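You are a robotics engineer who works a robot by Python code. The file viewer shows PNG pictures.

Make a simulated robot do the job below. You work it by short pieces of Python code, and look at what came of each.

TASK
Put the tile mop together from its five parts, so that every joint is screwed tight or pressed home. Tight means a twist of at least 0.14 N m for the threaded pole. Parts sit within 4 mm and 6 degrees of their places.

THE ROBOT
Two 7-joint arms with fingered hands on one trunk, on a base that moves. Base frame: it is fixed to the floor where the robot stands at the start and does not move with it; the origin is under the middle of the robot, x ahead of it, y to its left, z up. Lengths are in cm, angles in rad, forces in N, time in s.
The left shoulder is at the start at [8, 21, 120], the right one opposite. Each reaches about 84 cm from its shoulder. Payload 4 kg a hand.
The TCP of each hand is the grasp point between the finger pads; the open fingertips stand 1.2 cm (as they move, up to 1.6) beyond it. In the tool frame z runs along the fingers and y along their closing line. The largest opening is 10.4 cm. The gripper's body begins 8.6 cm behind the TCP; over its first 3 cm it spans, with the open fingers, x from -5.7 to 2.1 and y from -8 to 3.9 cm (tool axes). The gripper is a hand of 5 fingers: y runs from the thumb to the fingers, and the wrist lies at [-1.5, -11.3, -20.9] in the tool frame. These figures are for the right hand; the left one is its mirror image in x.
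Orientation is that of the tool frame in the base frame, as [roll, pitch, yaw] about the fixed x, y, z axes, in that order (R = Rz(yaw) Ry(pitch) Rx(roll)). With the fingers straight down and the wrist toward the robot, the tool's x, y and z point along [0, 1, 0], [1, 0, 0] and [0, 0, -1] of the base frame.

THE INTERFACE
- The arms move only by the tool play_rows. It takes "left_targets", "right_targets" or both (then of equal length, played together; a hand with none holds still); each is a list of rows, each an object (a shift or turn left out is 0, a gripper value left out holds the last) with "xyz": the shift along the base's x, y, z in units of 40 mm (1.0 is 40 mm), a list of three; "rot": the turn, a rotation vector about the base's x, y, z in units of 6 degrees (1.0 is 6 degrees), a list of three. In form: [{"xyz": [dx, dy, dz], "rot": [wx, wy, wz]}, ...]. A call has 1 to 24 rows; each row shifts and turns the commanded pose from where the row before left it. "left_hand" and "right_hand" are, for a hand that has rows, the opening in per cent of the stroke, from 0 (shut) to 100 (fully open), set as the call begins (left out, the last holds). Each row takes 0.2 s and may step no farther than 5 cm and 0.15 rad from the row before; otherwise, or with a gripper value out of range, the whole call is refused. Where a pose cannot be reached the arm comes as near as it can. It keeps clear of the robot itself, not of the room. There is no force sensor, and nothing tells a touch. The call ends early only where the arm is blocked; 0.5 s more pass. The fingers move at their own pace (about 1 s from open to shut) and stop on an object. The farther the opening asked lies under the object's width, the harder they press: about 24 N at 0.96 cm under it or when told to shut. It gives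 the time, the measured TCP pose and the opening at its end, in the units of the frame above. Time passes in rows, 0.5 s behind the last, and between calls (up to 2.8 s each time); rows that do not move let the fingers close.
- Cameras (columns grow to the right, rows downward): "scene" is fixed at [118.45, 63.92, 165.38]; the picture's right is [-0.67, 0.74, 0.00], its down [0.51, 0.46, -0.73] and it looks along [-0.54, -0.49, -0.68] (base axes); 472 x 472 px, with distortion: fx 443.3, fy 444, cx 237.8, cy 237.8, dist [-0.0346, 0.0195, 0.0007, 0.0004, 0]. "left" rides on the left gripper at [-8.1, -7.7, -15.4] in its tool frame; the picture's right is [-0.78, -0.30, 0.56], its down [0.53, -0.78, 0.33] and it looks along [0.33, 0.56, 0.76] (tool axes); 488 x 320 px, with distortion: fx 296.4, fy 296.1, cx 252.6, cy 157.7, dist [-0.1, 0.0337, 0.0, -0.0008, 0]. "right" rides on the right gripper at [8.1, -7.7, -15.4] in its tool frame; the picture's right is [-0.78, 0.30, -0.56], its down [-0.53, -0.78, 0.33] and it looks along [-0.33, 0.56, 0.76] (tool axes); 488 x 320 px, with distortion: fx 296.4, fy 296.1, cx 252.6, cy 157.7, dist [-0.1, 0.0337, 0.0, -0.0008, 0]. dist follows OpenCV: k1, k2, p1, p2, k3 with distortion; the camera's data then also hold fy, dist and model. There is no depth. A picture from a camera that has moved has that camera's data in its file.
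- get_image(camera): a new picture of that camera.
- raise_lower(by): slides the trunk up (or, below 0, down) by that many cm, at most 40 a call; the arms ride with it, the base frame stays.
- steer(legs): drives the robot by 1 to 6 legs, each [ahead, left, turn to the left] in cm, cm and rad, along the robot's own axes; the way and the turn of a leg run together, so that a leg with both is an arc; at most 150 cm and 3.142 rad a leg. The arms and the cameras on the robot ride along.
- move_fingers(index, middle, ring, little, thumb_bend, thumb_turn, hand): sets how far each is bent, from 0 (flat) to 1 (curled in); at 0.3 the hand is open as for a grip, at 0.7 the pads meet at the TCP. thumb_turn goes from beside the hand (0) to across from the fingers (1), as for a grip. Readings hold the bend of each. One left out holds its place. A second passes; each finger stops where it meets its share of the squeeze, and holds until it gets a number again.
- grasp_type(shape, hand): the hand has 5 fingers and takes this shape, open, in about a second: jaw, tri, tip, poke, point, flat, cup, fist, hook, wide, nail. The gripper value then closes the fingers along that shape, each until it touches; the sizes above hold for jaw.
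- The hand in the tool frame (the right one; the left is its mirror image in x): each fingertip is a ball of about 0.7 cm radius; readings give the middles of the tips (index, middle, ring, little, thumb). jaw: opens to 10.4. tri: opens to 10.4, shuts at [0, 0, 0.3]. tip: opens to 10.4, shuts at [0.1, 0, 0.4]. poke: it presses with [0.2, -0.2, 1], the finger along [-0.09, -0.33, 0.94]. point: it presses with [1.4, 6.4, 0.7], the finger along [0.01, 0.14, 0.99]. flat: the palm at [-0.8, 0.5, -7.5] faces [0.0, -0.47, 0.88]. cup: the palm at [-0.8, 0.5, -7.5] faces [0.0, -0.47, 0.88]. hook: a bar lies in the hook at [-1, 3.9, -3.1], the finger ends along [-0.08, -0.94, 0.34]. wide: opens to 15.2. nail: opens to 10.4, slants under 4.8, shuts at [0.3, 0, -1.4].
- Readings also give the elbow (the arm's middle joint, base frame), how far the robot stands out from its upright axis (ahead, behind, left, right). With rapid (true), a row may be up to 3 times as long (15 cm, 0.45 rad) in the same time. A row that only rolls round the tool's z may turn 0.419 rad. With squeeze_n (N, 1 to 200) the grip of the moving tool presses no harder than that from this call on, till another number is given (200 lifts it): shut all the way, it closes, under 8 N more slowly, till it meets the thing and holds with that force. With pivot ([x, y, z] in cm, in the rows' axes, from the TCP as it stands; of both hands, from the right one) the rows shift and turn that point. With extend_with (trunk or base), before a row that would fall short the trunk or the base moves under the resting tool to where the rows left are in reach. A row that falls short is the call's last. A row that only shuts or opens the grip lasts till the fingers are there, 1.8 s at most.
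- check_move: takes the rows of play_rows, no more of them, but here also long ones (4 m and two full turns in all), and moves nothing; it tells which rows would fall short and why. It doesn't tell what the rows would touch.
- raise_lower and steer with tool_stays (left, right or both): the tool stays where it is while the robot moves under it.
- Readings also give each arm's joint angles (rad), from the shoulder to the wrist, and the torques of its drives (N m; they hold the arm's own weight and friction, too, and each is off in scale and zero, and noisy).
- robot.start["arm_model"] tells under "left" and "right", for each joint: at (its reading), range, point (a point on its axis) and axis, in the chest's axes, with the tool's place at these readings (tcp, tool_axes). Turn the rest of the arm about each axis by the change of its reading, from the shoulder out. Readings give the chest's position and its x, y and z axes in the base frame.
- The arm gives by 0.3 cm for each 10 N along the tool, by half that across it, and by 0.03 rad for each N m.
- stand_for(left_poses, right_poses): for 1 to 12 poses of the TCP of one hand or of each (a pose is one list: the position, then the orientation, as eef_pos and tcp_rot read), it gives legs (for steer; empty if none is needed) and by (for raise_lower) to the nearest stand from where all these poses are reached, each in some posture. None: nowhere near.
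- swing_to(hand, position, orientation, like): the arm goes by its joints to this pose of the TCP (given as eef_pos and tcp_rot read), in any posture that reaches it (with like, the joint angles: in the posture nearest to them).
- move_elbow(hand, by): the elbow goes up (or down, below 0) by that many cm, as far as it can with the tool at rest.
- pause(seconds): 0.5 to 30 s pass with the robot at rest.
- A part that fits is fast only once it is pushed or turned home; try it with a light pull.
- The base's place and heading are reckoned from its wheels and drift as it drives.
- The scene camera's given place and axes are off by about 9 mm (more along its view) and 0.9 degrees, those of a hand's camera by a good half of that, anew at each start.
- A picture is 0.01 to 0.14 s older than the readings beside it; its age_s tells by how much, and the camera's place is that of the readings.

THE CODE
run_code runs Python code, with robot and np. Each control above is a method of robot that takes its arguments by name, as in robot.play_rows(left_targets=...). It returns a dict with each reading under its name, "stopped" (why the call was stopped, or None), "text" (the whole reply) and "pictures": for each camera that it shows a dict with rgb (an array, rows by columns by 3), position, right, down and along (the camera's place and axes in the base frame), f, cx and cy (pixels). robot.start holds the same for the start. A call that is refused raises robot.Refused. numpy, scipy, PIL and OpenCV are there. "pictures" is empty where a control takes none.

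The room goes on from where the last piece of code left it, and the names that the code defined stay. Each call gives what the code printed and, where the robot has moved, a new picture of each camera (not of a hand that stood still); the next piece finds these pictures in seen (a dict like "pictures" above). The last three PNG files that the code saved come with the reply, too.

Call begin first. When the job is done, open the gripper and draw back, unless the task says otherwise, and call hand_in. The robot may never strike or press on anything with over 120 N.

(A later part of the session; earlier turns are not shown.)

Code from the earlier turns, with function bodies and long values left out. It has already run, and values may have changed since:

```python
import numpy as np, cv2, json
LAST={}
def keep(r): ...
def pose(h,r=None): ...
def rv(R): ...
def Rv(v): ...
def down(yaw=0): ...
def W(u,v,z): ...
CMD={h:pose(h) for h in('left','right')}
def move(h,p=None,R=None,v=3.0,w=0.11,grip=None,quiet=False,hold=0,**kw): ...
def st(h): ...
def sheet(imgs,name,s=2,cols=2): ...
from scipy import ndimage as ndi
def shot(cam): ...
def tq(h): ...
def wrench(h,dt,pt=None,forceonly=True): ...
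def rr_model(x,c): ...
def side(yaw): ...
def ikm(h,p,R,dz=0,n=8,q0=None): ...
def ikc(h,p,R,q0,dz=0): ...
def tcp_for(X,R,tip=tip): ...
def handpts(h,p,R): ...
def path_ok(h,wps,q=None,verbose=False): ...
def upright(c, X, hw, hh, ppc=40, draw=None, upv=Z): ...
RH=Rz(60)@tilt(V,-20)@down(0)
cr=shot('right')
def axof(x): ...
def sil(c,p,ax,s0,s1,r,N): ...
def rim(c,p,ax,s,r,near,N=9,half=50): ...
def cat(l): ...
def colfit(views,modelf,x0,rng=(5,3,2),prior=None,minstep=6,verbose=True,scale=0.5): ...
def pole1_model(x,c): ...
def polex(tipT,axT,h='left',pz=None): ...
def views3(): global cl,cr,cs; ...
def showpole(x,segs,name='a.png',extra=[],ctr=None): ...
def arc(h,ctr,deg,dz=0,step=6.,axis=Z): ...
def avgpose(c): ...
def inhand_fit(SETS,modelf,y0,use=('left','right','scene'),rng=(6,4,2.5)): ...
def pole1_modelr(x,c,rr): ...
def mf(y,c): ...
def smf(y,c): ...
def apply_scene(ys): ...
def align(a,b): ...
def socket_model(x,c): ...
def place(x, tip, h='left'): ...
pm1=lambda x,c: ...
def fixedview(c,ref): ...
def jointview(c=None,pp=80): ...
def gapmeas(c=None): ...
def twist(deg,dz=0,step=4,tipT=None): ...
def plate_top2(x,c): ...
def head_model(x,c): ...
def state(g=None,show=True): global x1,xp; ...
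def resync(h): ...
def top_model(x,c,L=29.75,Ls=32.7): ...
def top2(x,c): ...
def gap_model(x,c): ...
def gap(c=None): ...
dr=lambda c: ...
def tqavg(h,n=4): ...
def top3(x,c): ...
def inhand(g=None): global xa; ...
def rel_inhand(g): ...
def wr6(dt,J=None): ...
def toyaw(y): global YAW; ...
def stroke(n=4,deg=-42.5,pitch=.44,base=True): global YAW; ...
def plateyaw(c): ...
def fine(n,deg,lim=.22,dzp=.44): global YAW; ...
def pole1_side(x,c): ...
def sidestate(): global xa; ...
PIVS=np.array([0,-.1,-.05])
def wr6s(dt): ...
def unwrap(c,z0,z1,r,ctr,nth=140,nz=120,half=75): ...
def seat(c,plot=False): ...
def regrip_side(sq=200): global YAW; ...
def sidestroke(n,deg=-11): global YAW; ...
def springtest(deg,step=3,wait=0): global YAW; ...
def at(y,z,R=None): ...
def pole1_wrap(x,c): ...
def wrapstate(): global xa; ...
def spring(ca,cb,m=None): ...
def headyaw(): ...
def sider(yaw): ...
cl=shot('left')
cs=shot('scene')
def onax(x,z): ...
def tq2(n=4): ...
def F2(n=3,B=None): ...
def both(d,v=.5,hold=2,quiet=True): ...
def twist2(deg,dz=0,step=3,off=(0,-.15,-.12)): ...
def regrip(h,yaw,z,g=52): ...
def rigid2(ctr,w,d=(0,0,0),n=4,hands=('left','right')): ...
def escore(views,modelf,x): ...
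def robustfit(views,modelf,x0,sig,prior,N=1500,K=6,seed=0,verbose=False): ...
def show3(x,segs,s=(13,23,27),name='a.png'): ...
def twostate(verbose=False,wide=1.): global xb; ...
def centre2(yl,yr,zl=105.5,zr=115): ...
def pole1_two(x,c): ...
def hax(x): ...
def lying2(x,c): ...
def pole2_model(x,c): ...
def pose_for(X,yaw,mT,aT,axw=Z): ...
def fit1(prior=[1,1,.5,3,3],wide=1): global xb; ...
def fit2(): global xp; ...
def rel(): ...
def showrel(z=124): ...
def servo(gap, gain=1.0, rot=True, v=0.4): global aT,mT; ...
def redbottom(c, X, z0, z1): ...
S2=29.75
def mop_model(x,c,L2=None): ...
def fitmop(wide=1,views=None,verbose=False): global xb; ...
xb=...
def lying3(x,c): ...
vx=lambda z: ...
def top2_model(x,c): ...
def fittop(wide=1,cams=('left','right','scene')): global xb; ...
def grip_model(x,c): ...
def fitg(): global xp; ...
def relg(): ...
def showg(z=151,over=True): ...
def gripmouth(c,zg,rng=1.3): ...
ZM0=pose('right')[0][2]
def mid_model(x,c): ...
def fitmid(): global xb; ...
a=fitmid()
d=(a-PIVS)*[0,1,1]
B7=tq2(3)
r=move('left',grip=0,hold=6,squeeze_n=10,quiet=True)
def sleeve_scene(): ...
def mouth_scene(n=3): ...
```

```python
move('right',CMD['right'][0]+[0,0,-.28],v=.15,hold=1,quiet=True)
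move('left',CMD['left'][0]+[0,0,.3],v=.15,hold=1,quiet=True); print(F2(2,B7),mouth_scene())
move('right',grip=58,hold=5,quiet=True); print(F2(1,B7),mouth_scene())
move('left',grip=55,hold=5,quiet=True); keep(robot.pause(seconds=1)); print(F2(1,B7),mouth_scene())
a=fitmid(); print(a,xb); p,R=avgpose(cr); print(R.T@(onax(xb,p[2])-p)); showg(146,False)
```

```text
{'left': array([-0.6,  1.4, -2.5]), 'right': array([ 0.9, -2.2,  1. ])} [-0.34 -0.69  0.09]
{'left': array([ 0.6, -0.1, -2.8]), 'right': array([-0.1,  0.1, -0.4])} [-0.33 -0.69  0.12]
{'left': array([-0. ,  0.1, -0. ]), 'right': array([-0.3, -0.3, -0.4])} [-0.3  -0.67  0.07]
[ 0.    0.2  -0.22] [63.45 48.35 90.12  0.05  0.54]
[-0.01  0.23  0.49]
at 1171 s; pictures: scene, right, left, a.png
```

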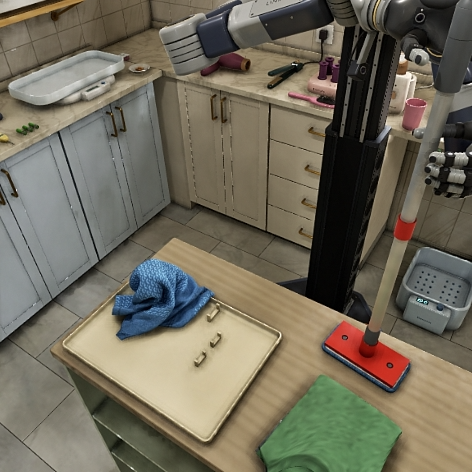

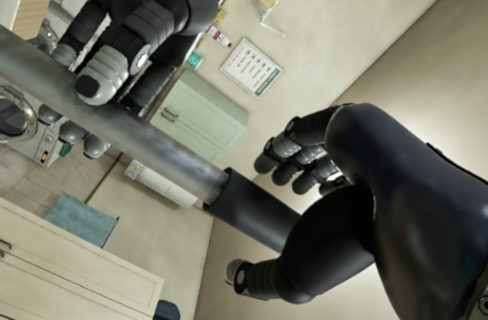

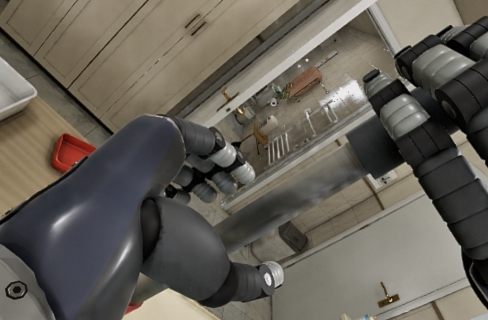

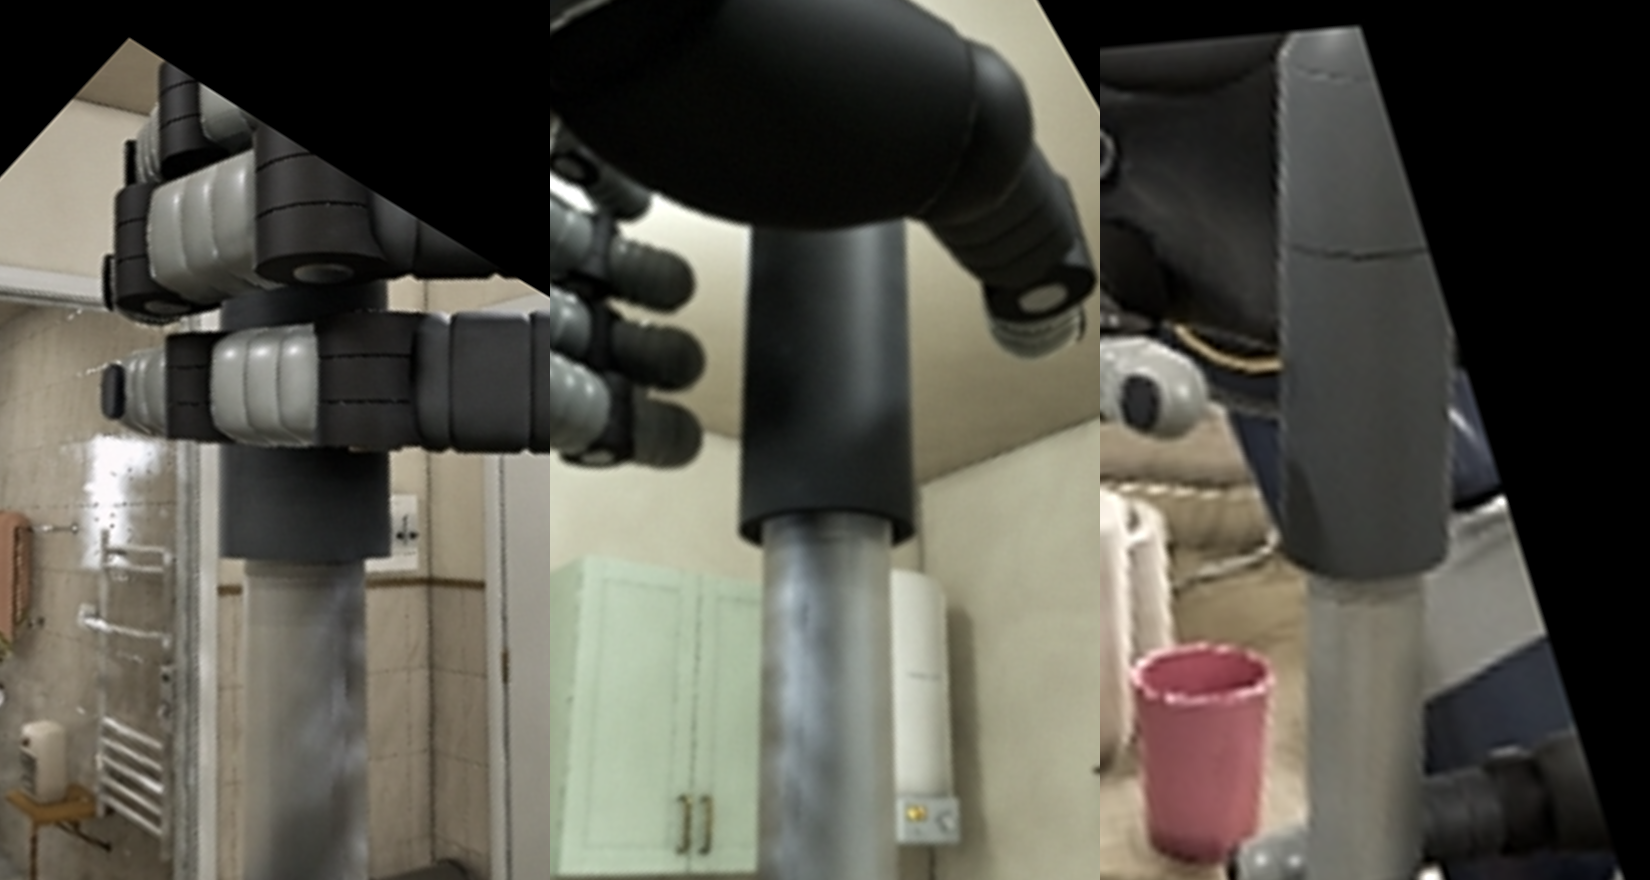

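```python
resync('right'); p,R=CMD['right']; bk=R[:,2]*[1,1,0]; bk/=np.linalg.norm(bk)
move('right',p-bk*4,v=1,quiet=True); move('right',p-bk*12,v=2,hold=1,quiet=True)
views3(); ctop=cr; ctopl=cl
wps=[(W(66,14,140),side(20)),(W(72,10,124),Rv(rv(side(10)@down(0).T)*.5)@down(0)),(W(72,12,112),down(20)),(W(71,17,101),RH)]
print(path_ok('right',wps))
for p_,R_ in wps: move('right',p_,R_,v=2.5,w=.1,quiet=True)
keep(robot.pause(seconds=.5)); st('right'); views3()
X=np.array([63.45,48.45,90.5])
sheet([upright(cr,X,10,7,48),upright(cs,X,12,8.4,40),upright(ctop,np.array([63.45,48.45,146.]),14,10,33.5),upright(cs,np.array([63.45,48.45,121.]),12,8.4,40)],'a.png',1,2)
print(mouth_scene(),headyaw())
```

```text
wp [ 66.  14. 140.] [ 0.66  1.08 -1.17  2.3   0.67 -0.76 -0.98] 0.0 elb [ 50.11 -28.29 124.04] wr [ 50.22  -3.81 141.5 ]
 wp [ 72.  10. 124.] [-0.01  0.49 -0.82  2.08 -0.36 -1.37 -0.16] 0.0 elb [ 43.71 -12.26 111.91] wr [ 50.92   6.24 134.48]
 wp [ 72.  12. 112.] [-0.3   0.56 -0.28  1.71  0.01 -1.63  0.24] 0.0 elb [ 44.61  -7.19 112.58] wr [ 61.85   6.71 132.91]
 wp [ 71.  17. 101.] [-0.06  0.27 -0.36  1.5   0.74 -0.96 -0.78] 0.0 elb [ 36.82 -11.23 109.52] wr [ 63.39   0.83 116.78]
True
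right pos [ 67.31  28.37 101.07] uvz [ 71.04  17.   101.07] err [0.04 0.   0.07] [-0.06  0.08 -0.35] w 5.99 q [ 0.33  0.34 -0.88  1.51  0.8  -0.87 -0.65]
[-0.31 -0.68  0.07] [63.37 48.4  90.4 ]
at 1184 s; pictures: scene, right, a.png
```

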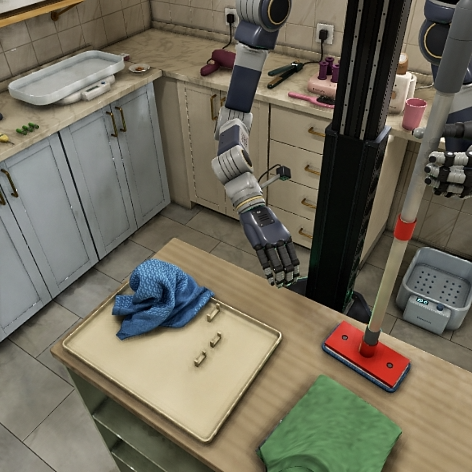

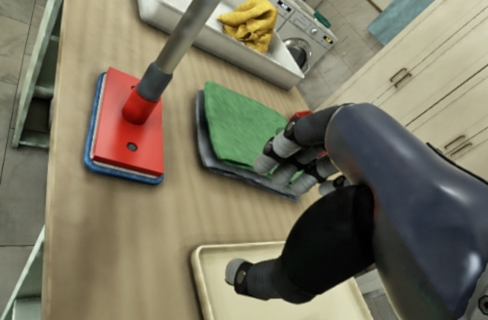

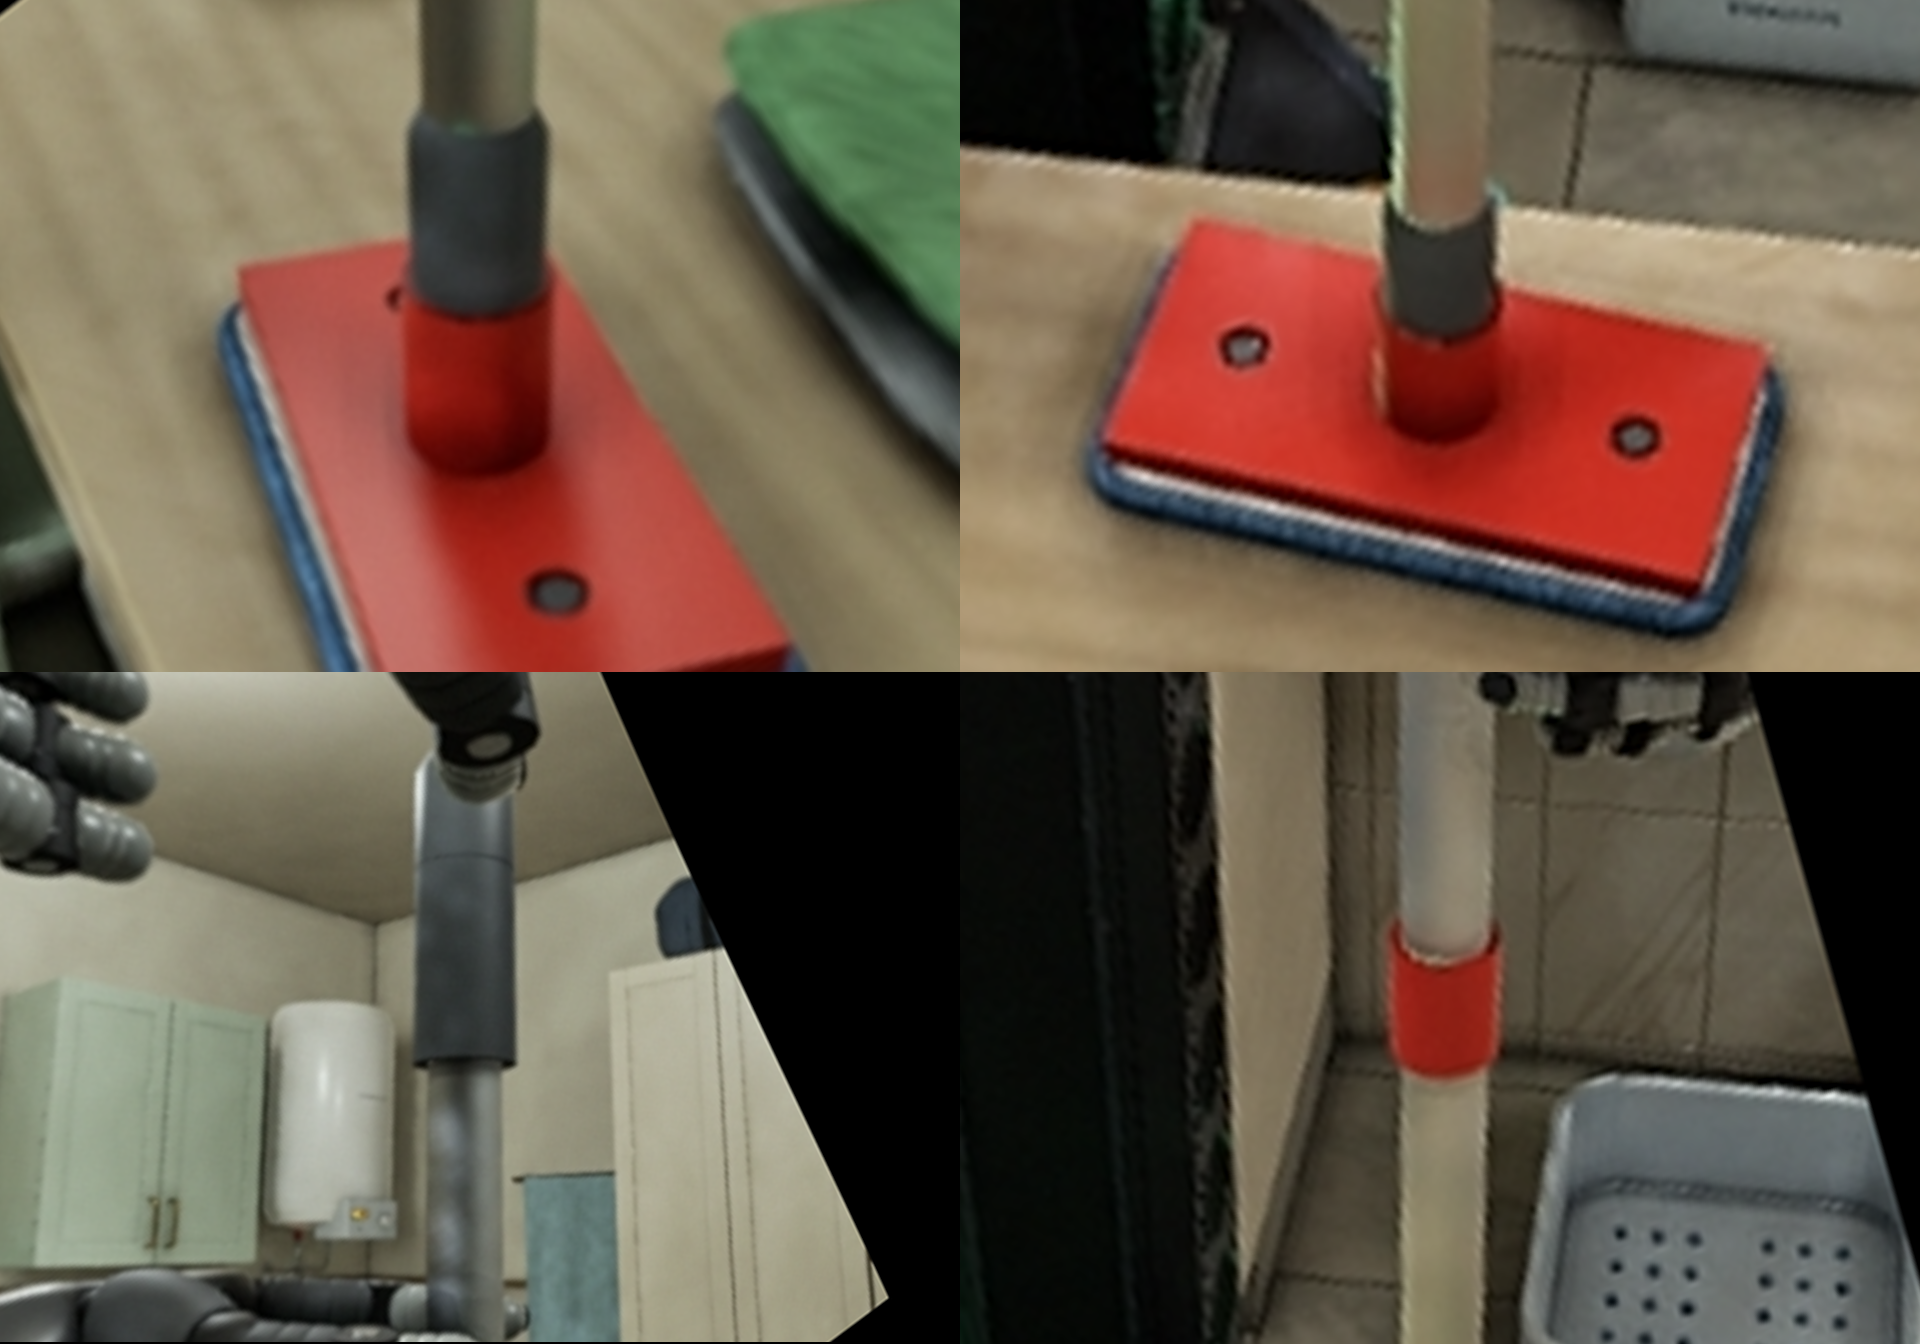

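```python
resync('left'); p,R=CMD['left']; bk=R[:,2]*[1,1,0]; bk/=np.linalg.norm(bk)
move('left',grip=70,hold=3,quiet=True)
print(path_ok('left',[(p-bk*16,R),(p-bk*22-[0,0,10],R)]))
move('left',p-bk*4,v=1,quiet=True); move('left',p-bk*16,v=2,quiet=True); move('left',p-bk*22-[0,0,10],v=2.5,grip=100,hold=2)
move('right',W(66,6,112),v=2.5,grip=100,hold=2)
m0=mouth_scene(); keep(robot.pause(seconds=6)); print(m0,mouth_scene(),headyaw())
views3()
s0=robot.start['pictures']['scene']['rgb']
sheet([s0,cs['rgb']],'a.png',2,2)
```

```text
wp [ 62.54  51.22 135.92] [ 1.26  0.55 -0.04  1.77  1.63 -1.59  0.75] 0.0 elb [ 34.85  44.47 112.32] wr [ 42.24  63.63 134.28]
 wp [ 59.53  56.42 125.92] [ 1.33  0.46  0.02  1.49  1.64 -1.74  0.39] 0.0 elb [ 33.45  42.38 111.19] wr [ 39.23  68.82 124.28]
True
left pos [ 49.62  65.43 126.12] uvz [ 59.64  56.45 126.12] err [0.1  0.05 0.2 ] [ 0.11 -0.05  0.08] w 9.49 q [ 1.61  0.48 -0.36  1.5   1.77 -1.62  0.38]
right pos [ 64.26  16.74 112.14] uvz [ 66.13   6.02 112.14] err [0.13 0.04 0.14] [-0.08  0.03 -0.18] w 10.01 q [ 0.67  0.27 -0.79  1.97  0.9  -1.39 -0.67]
[-0.31 -0.68  0.08] [-0.32 -0.66  0.07] [63.38 48.4  90.45]
at 1200 s; pictures: scene, right, left, a.png
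```

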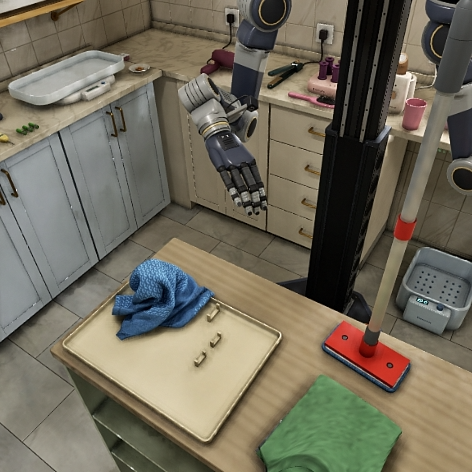

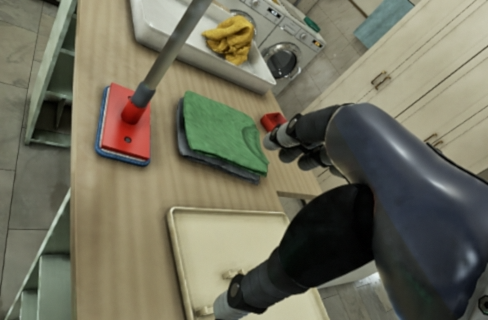

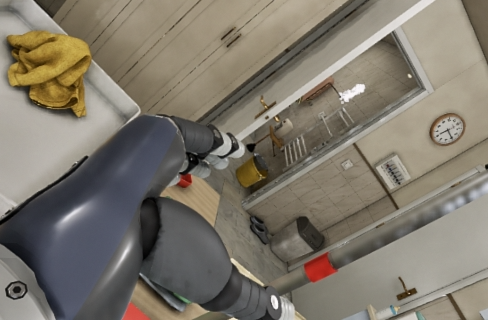

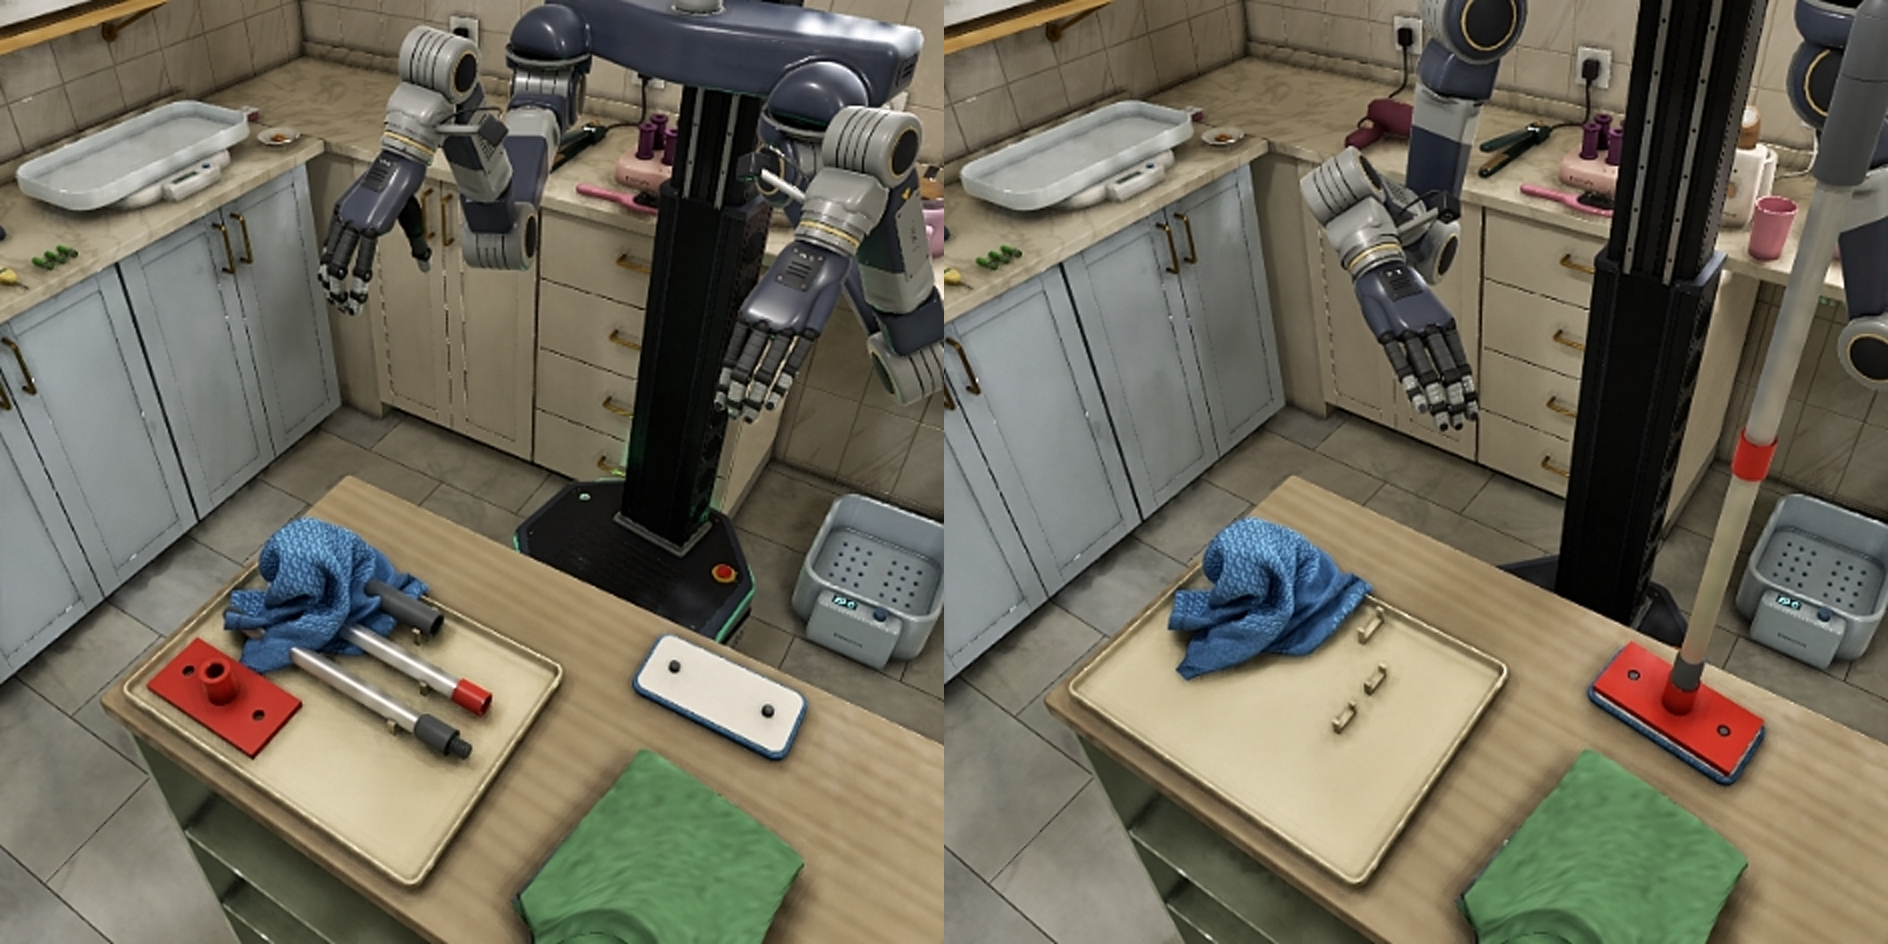

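Request:
hand_in()

```text
Handed in.
```

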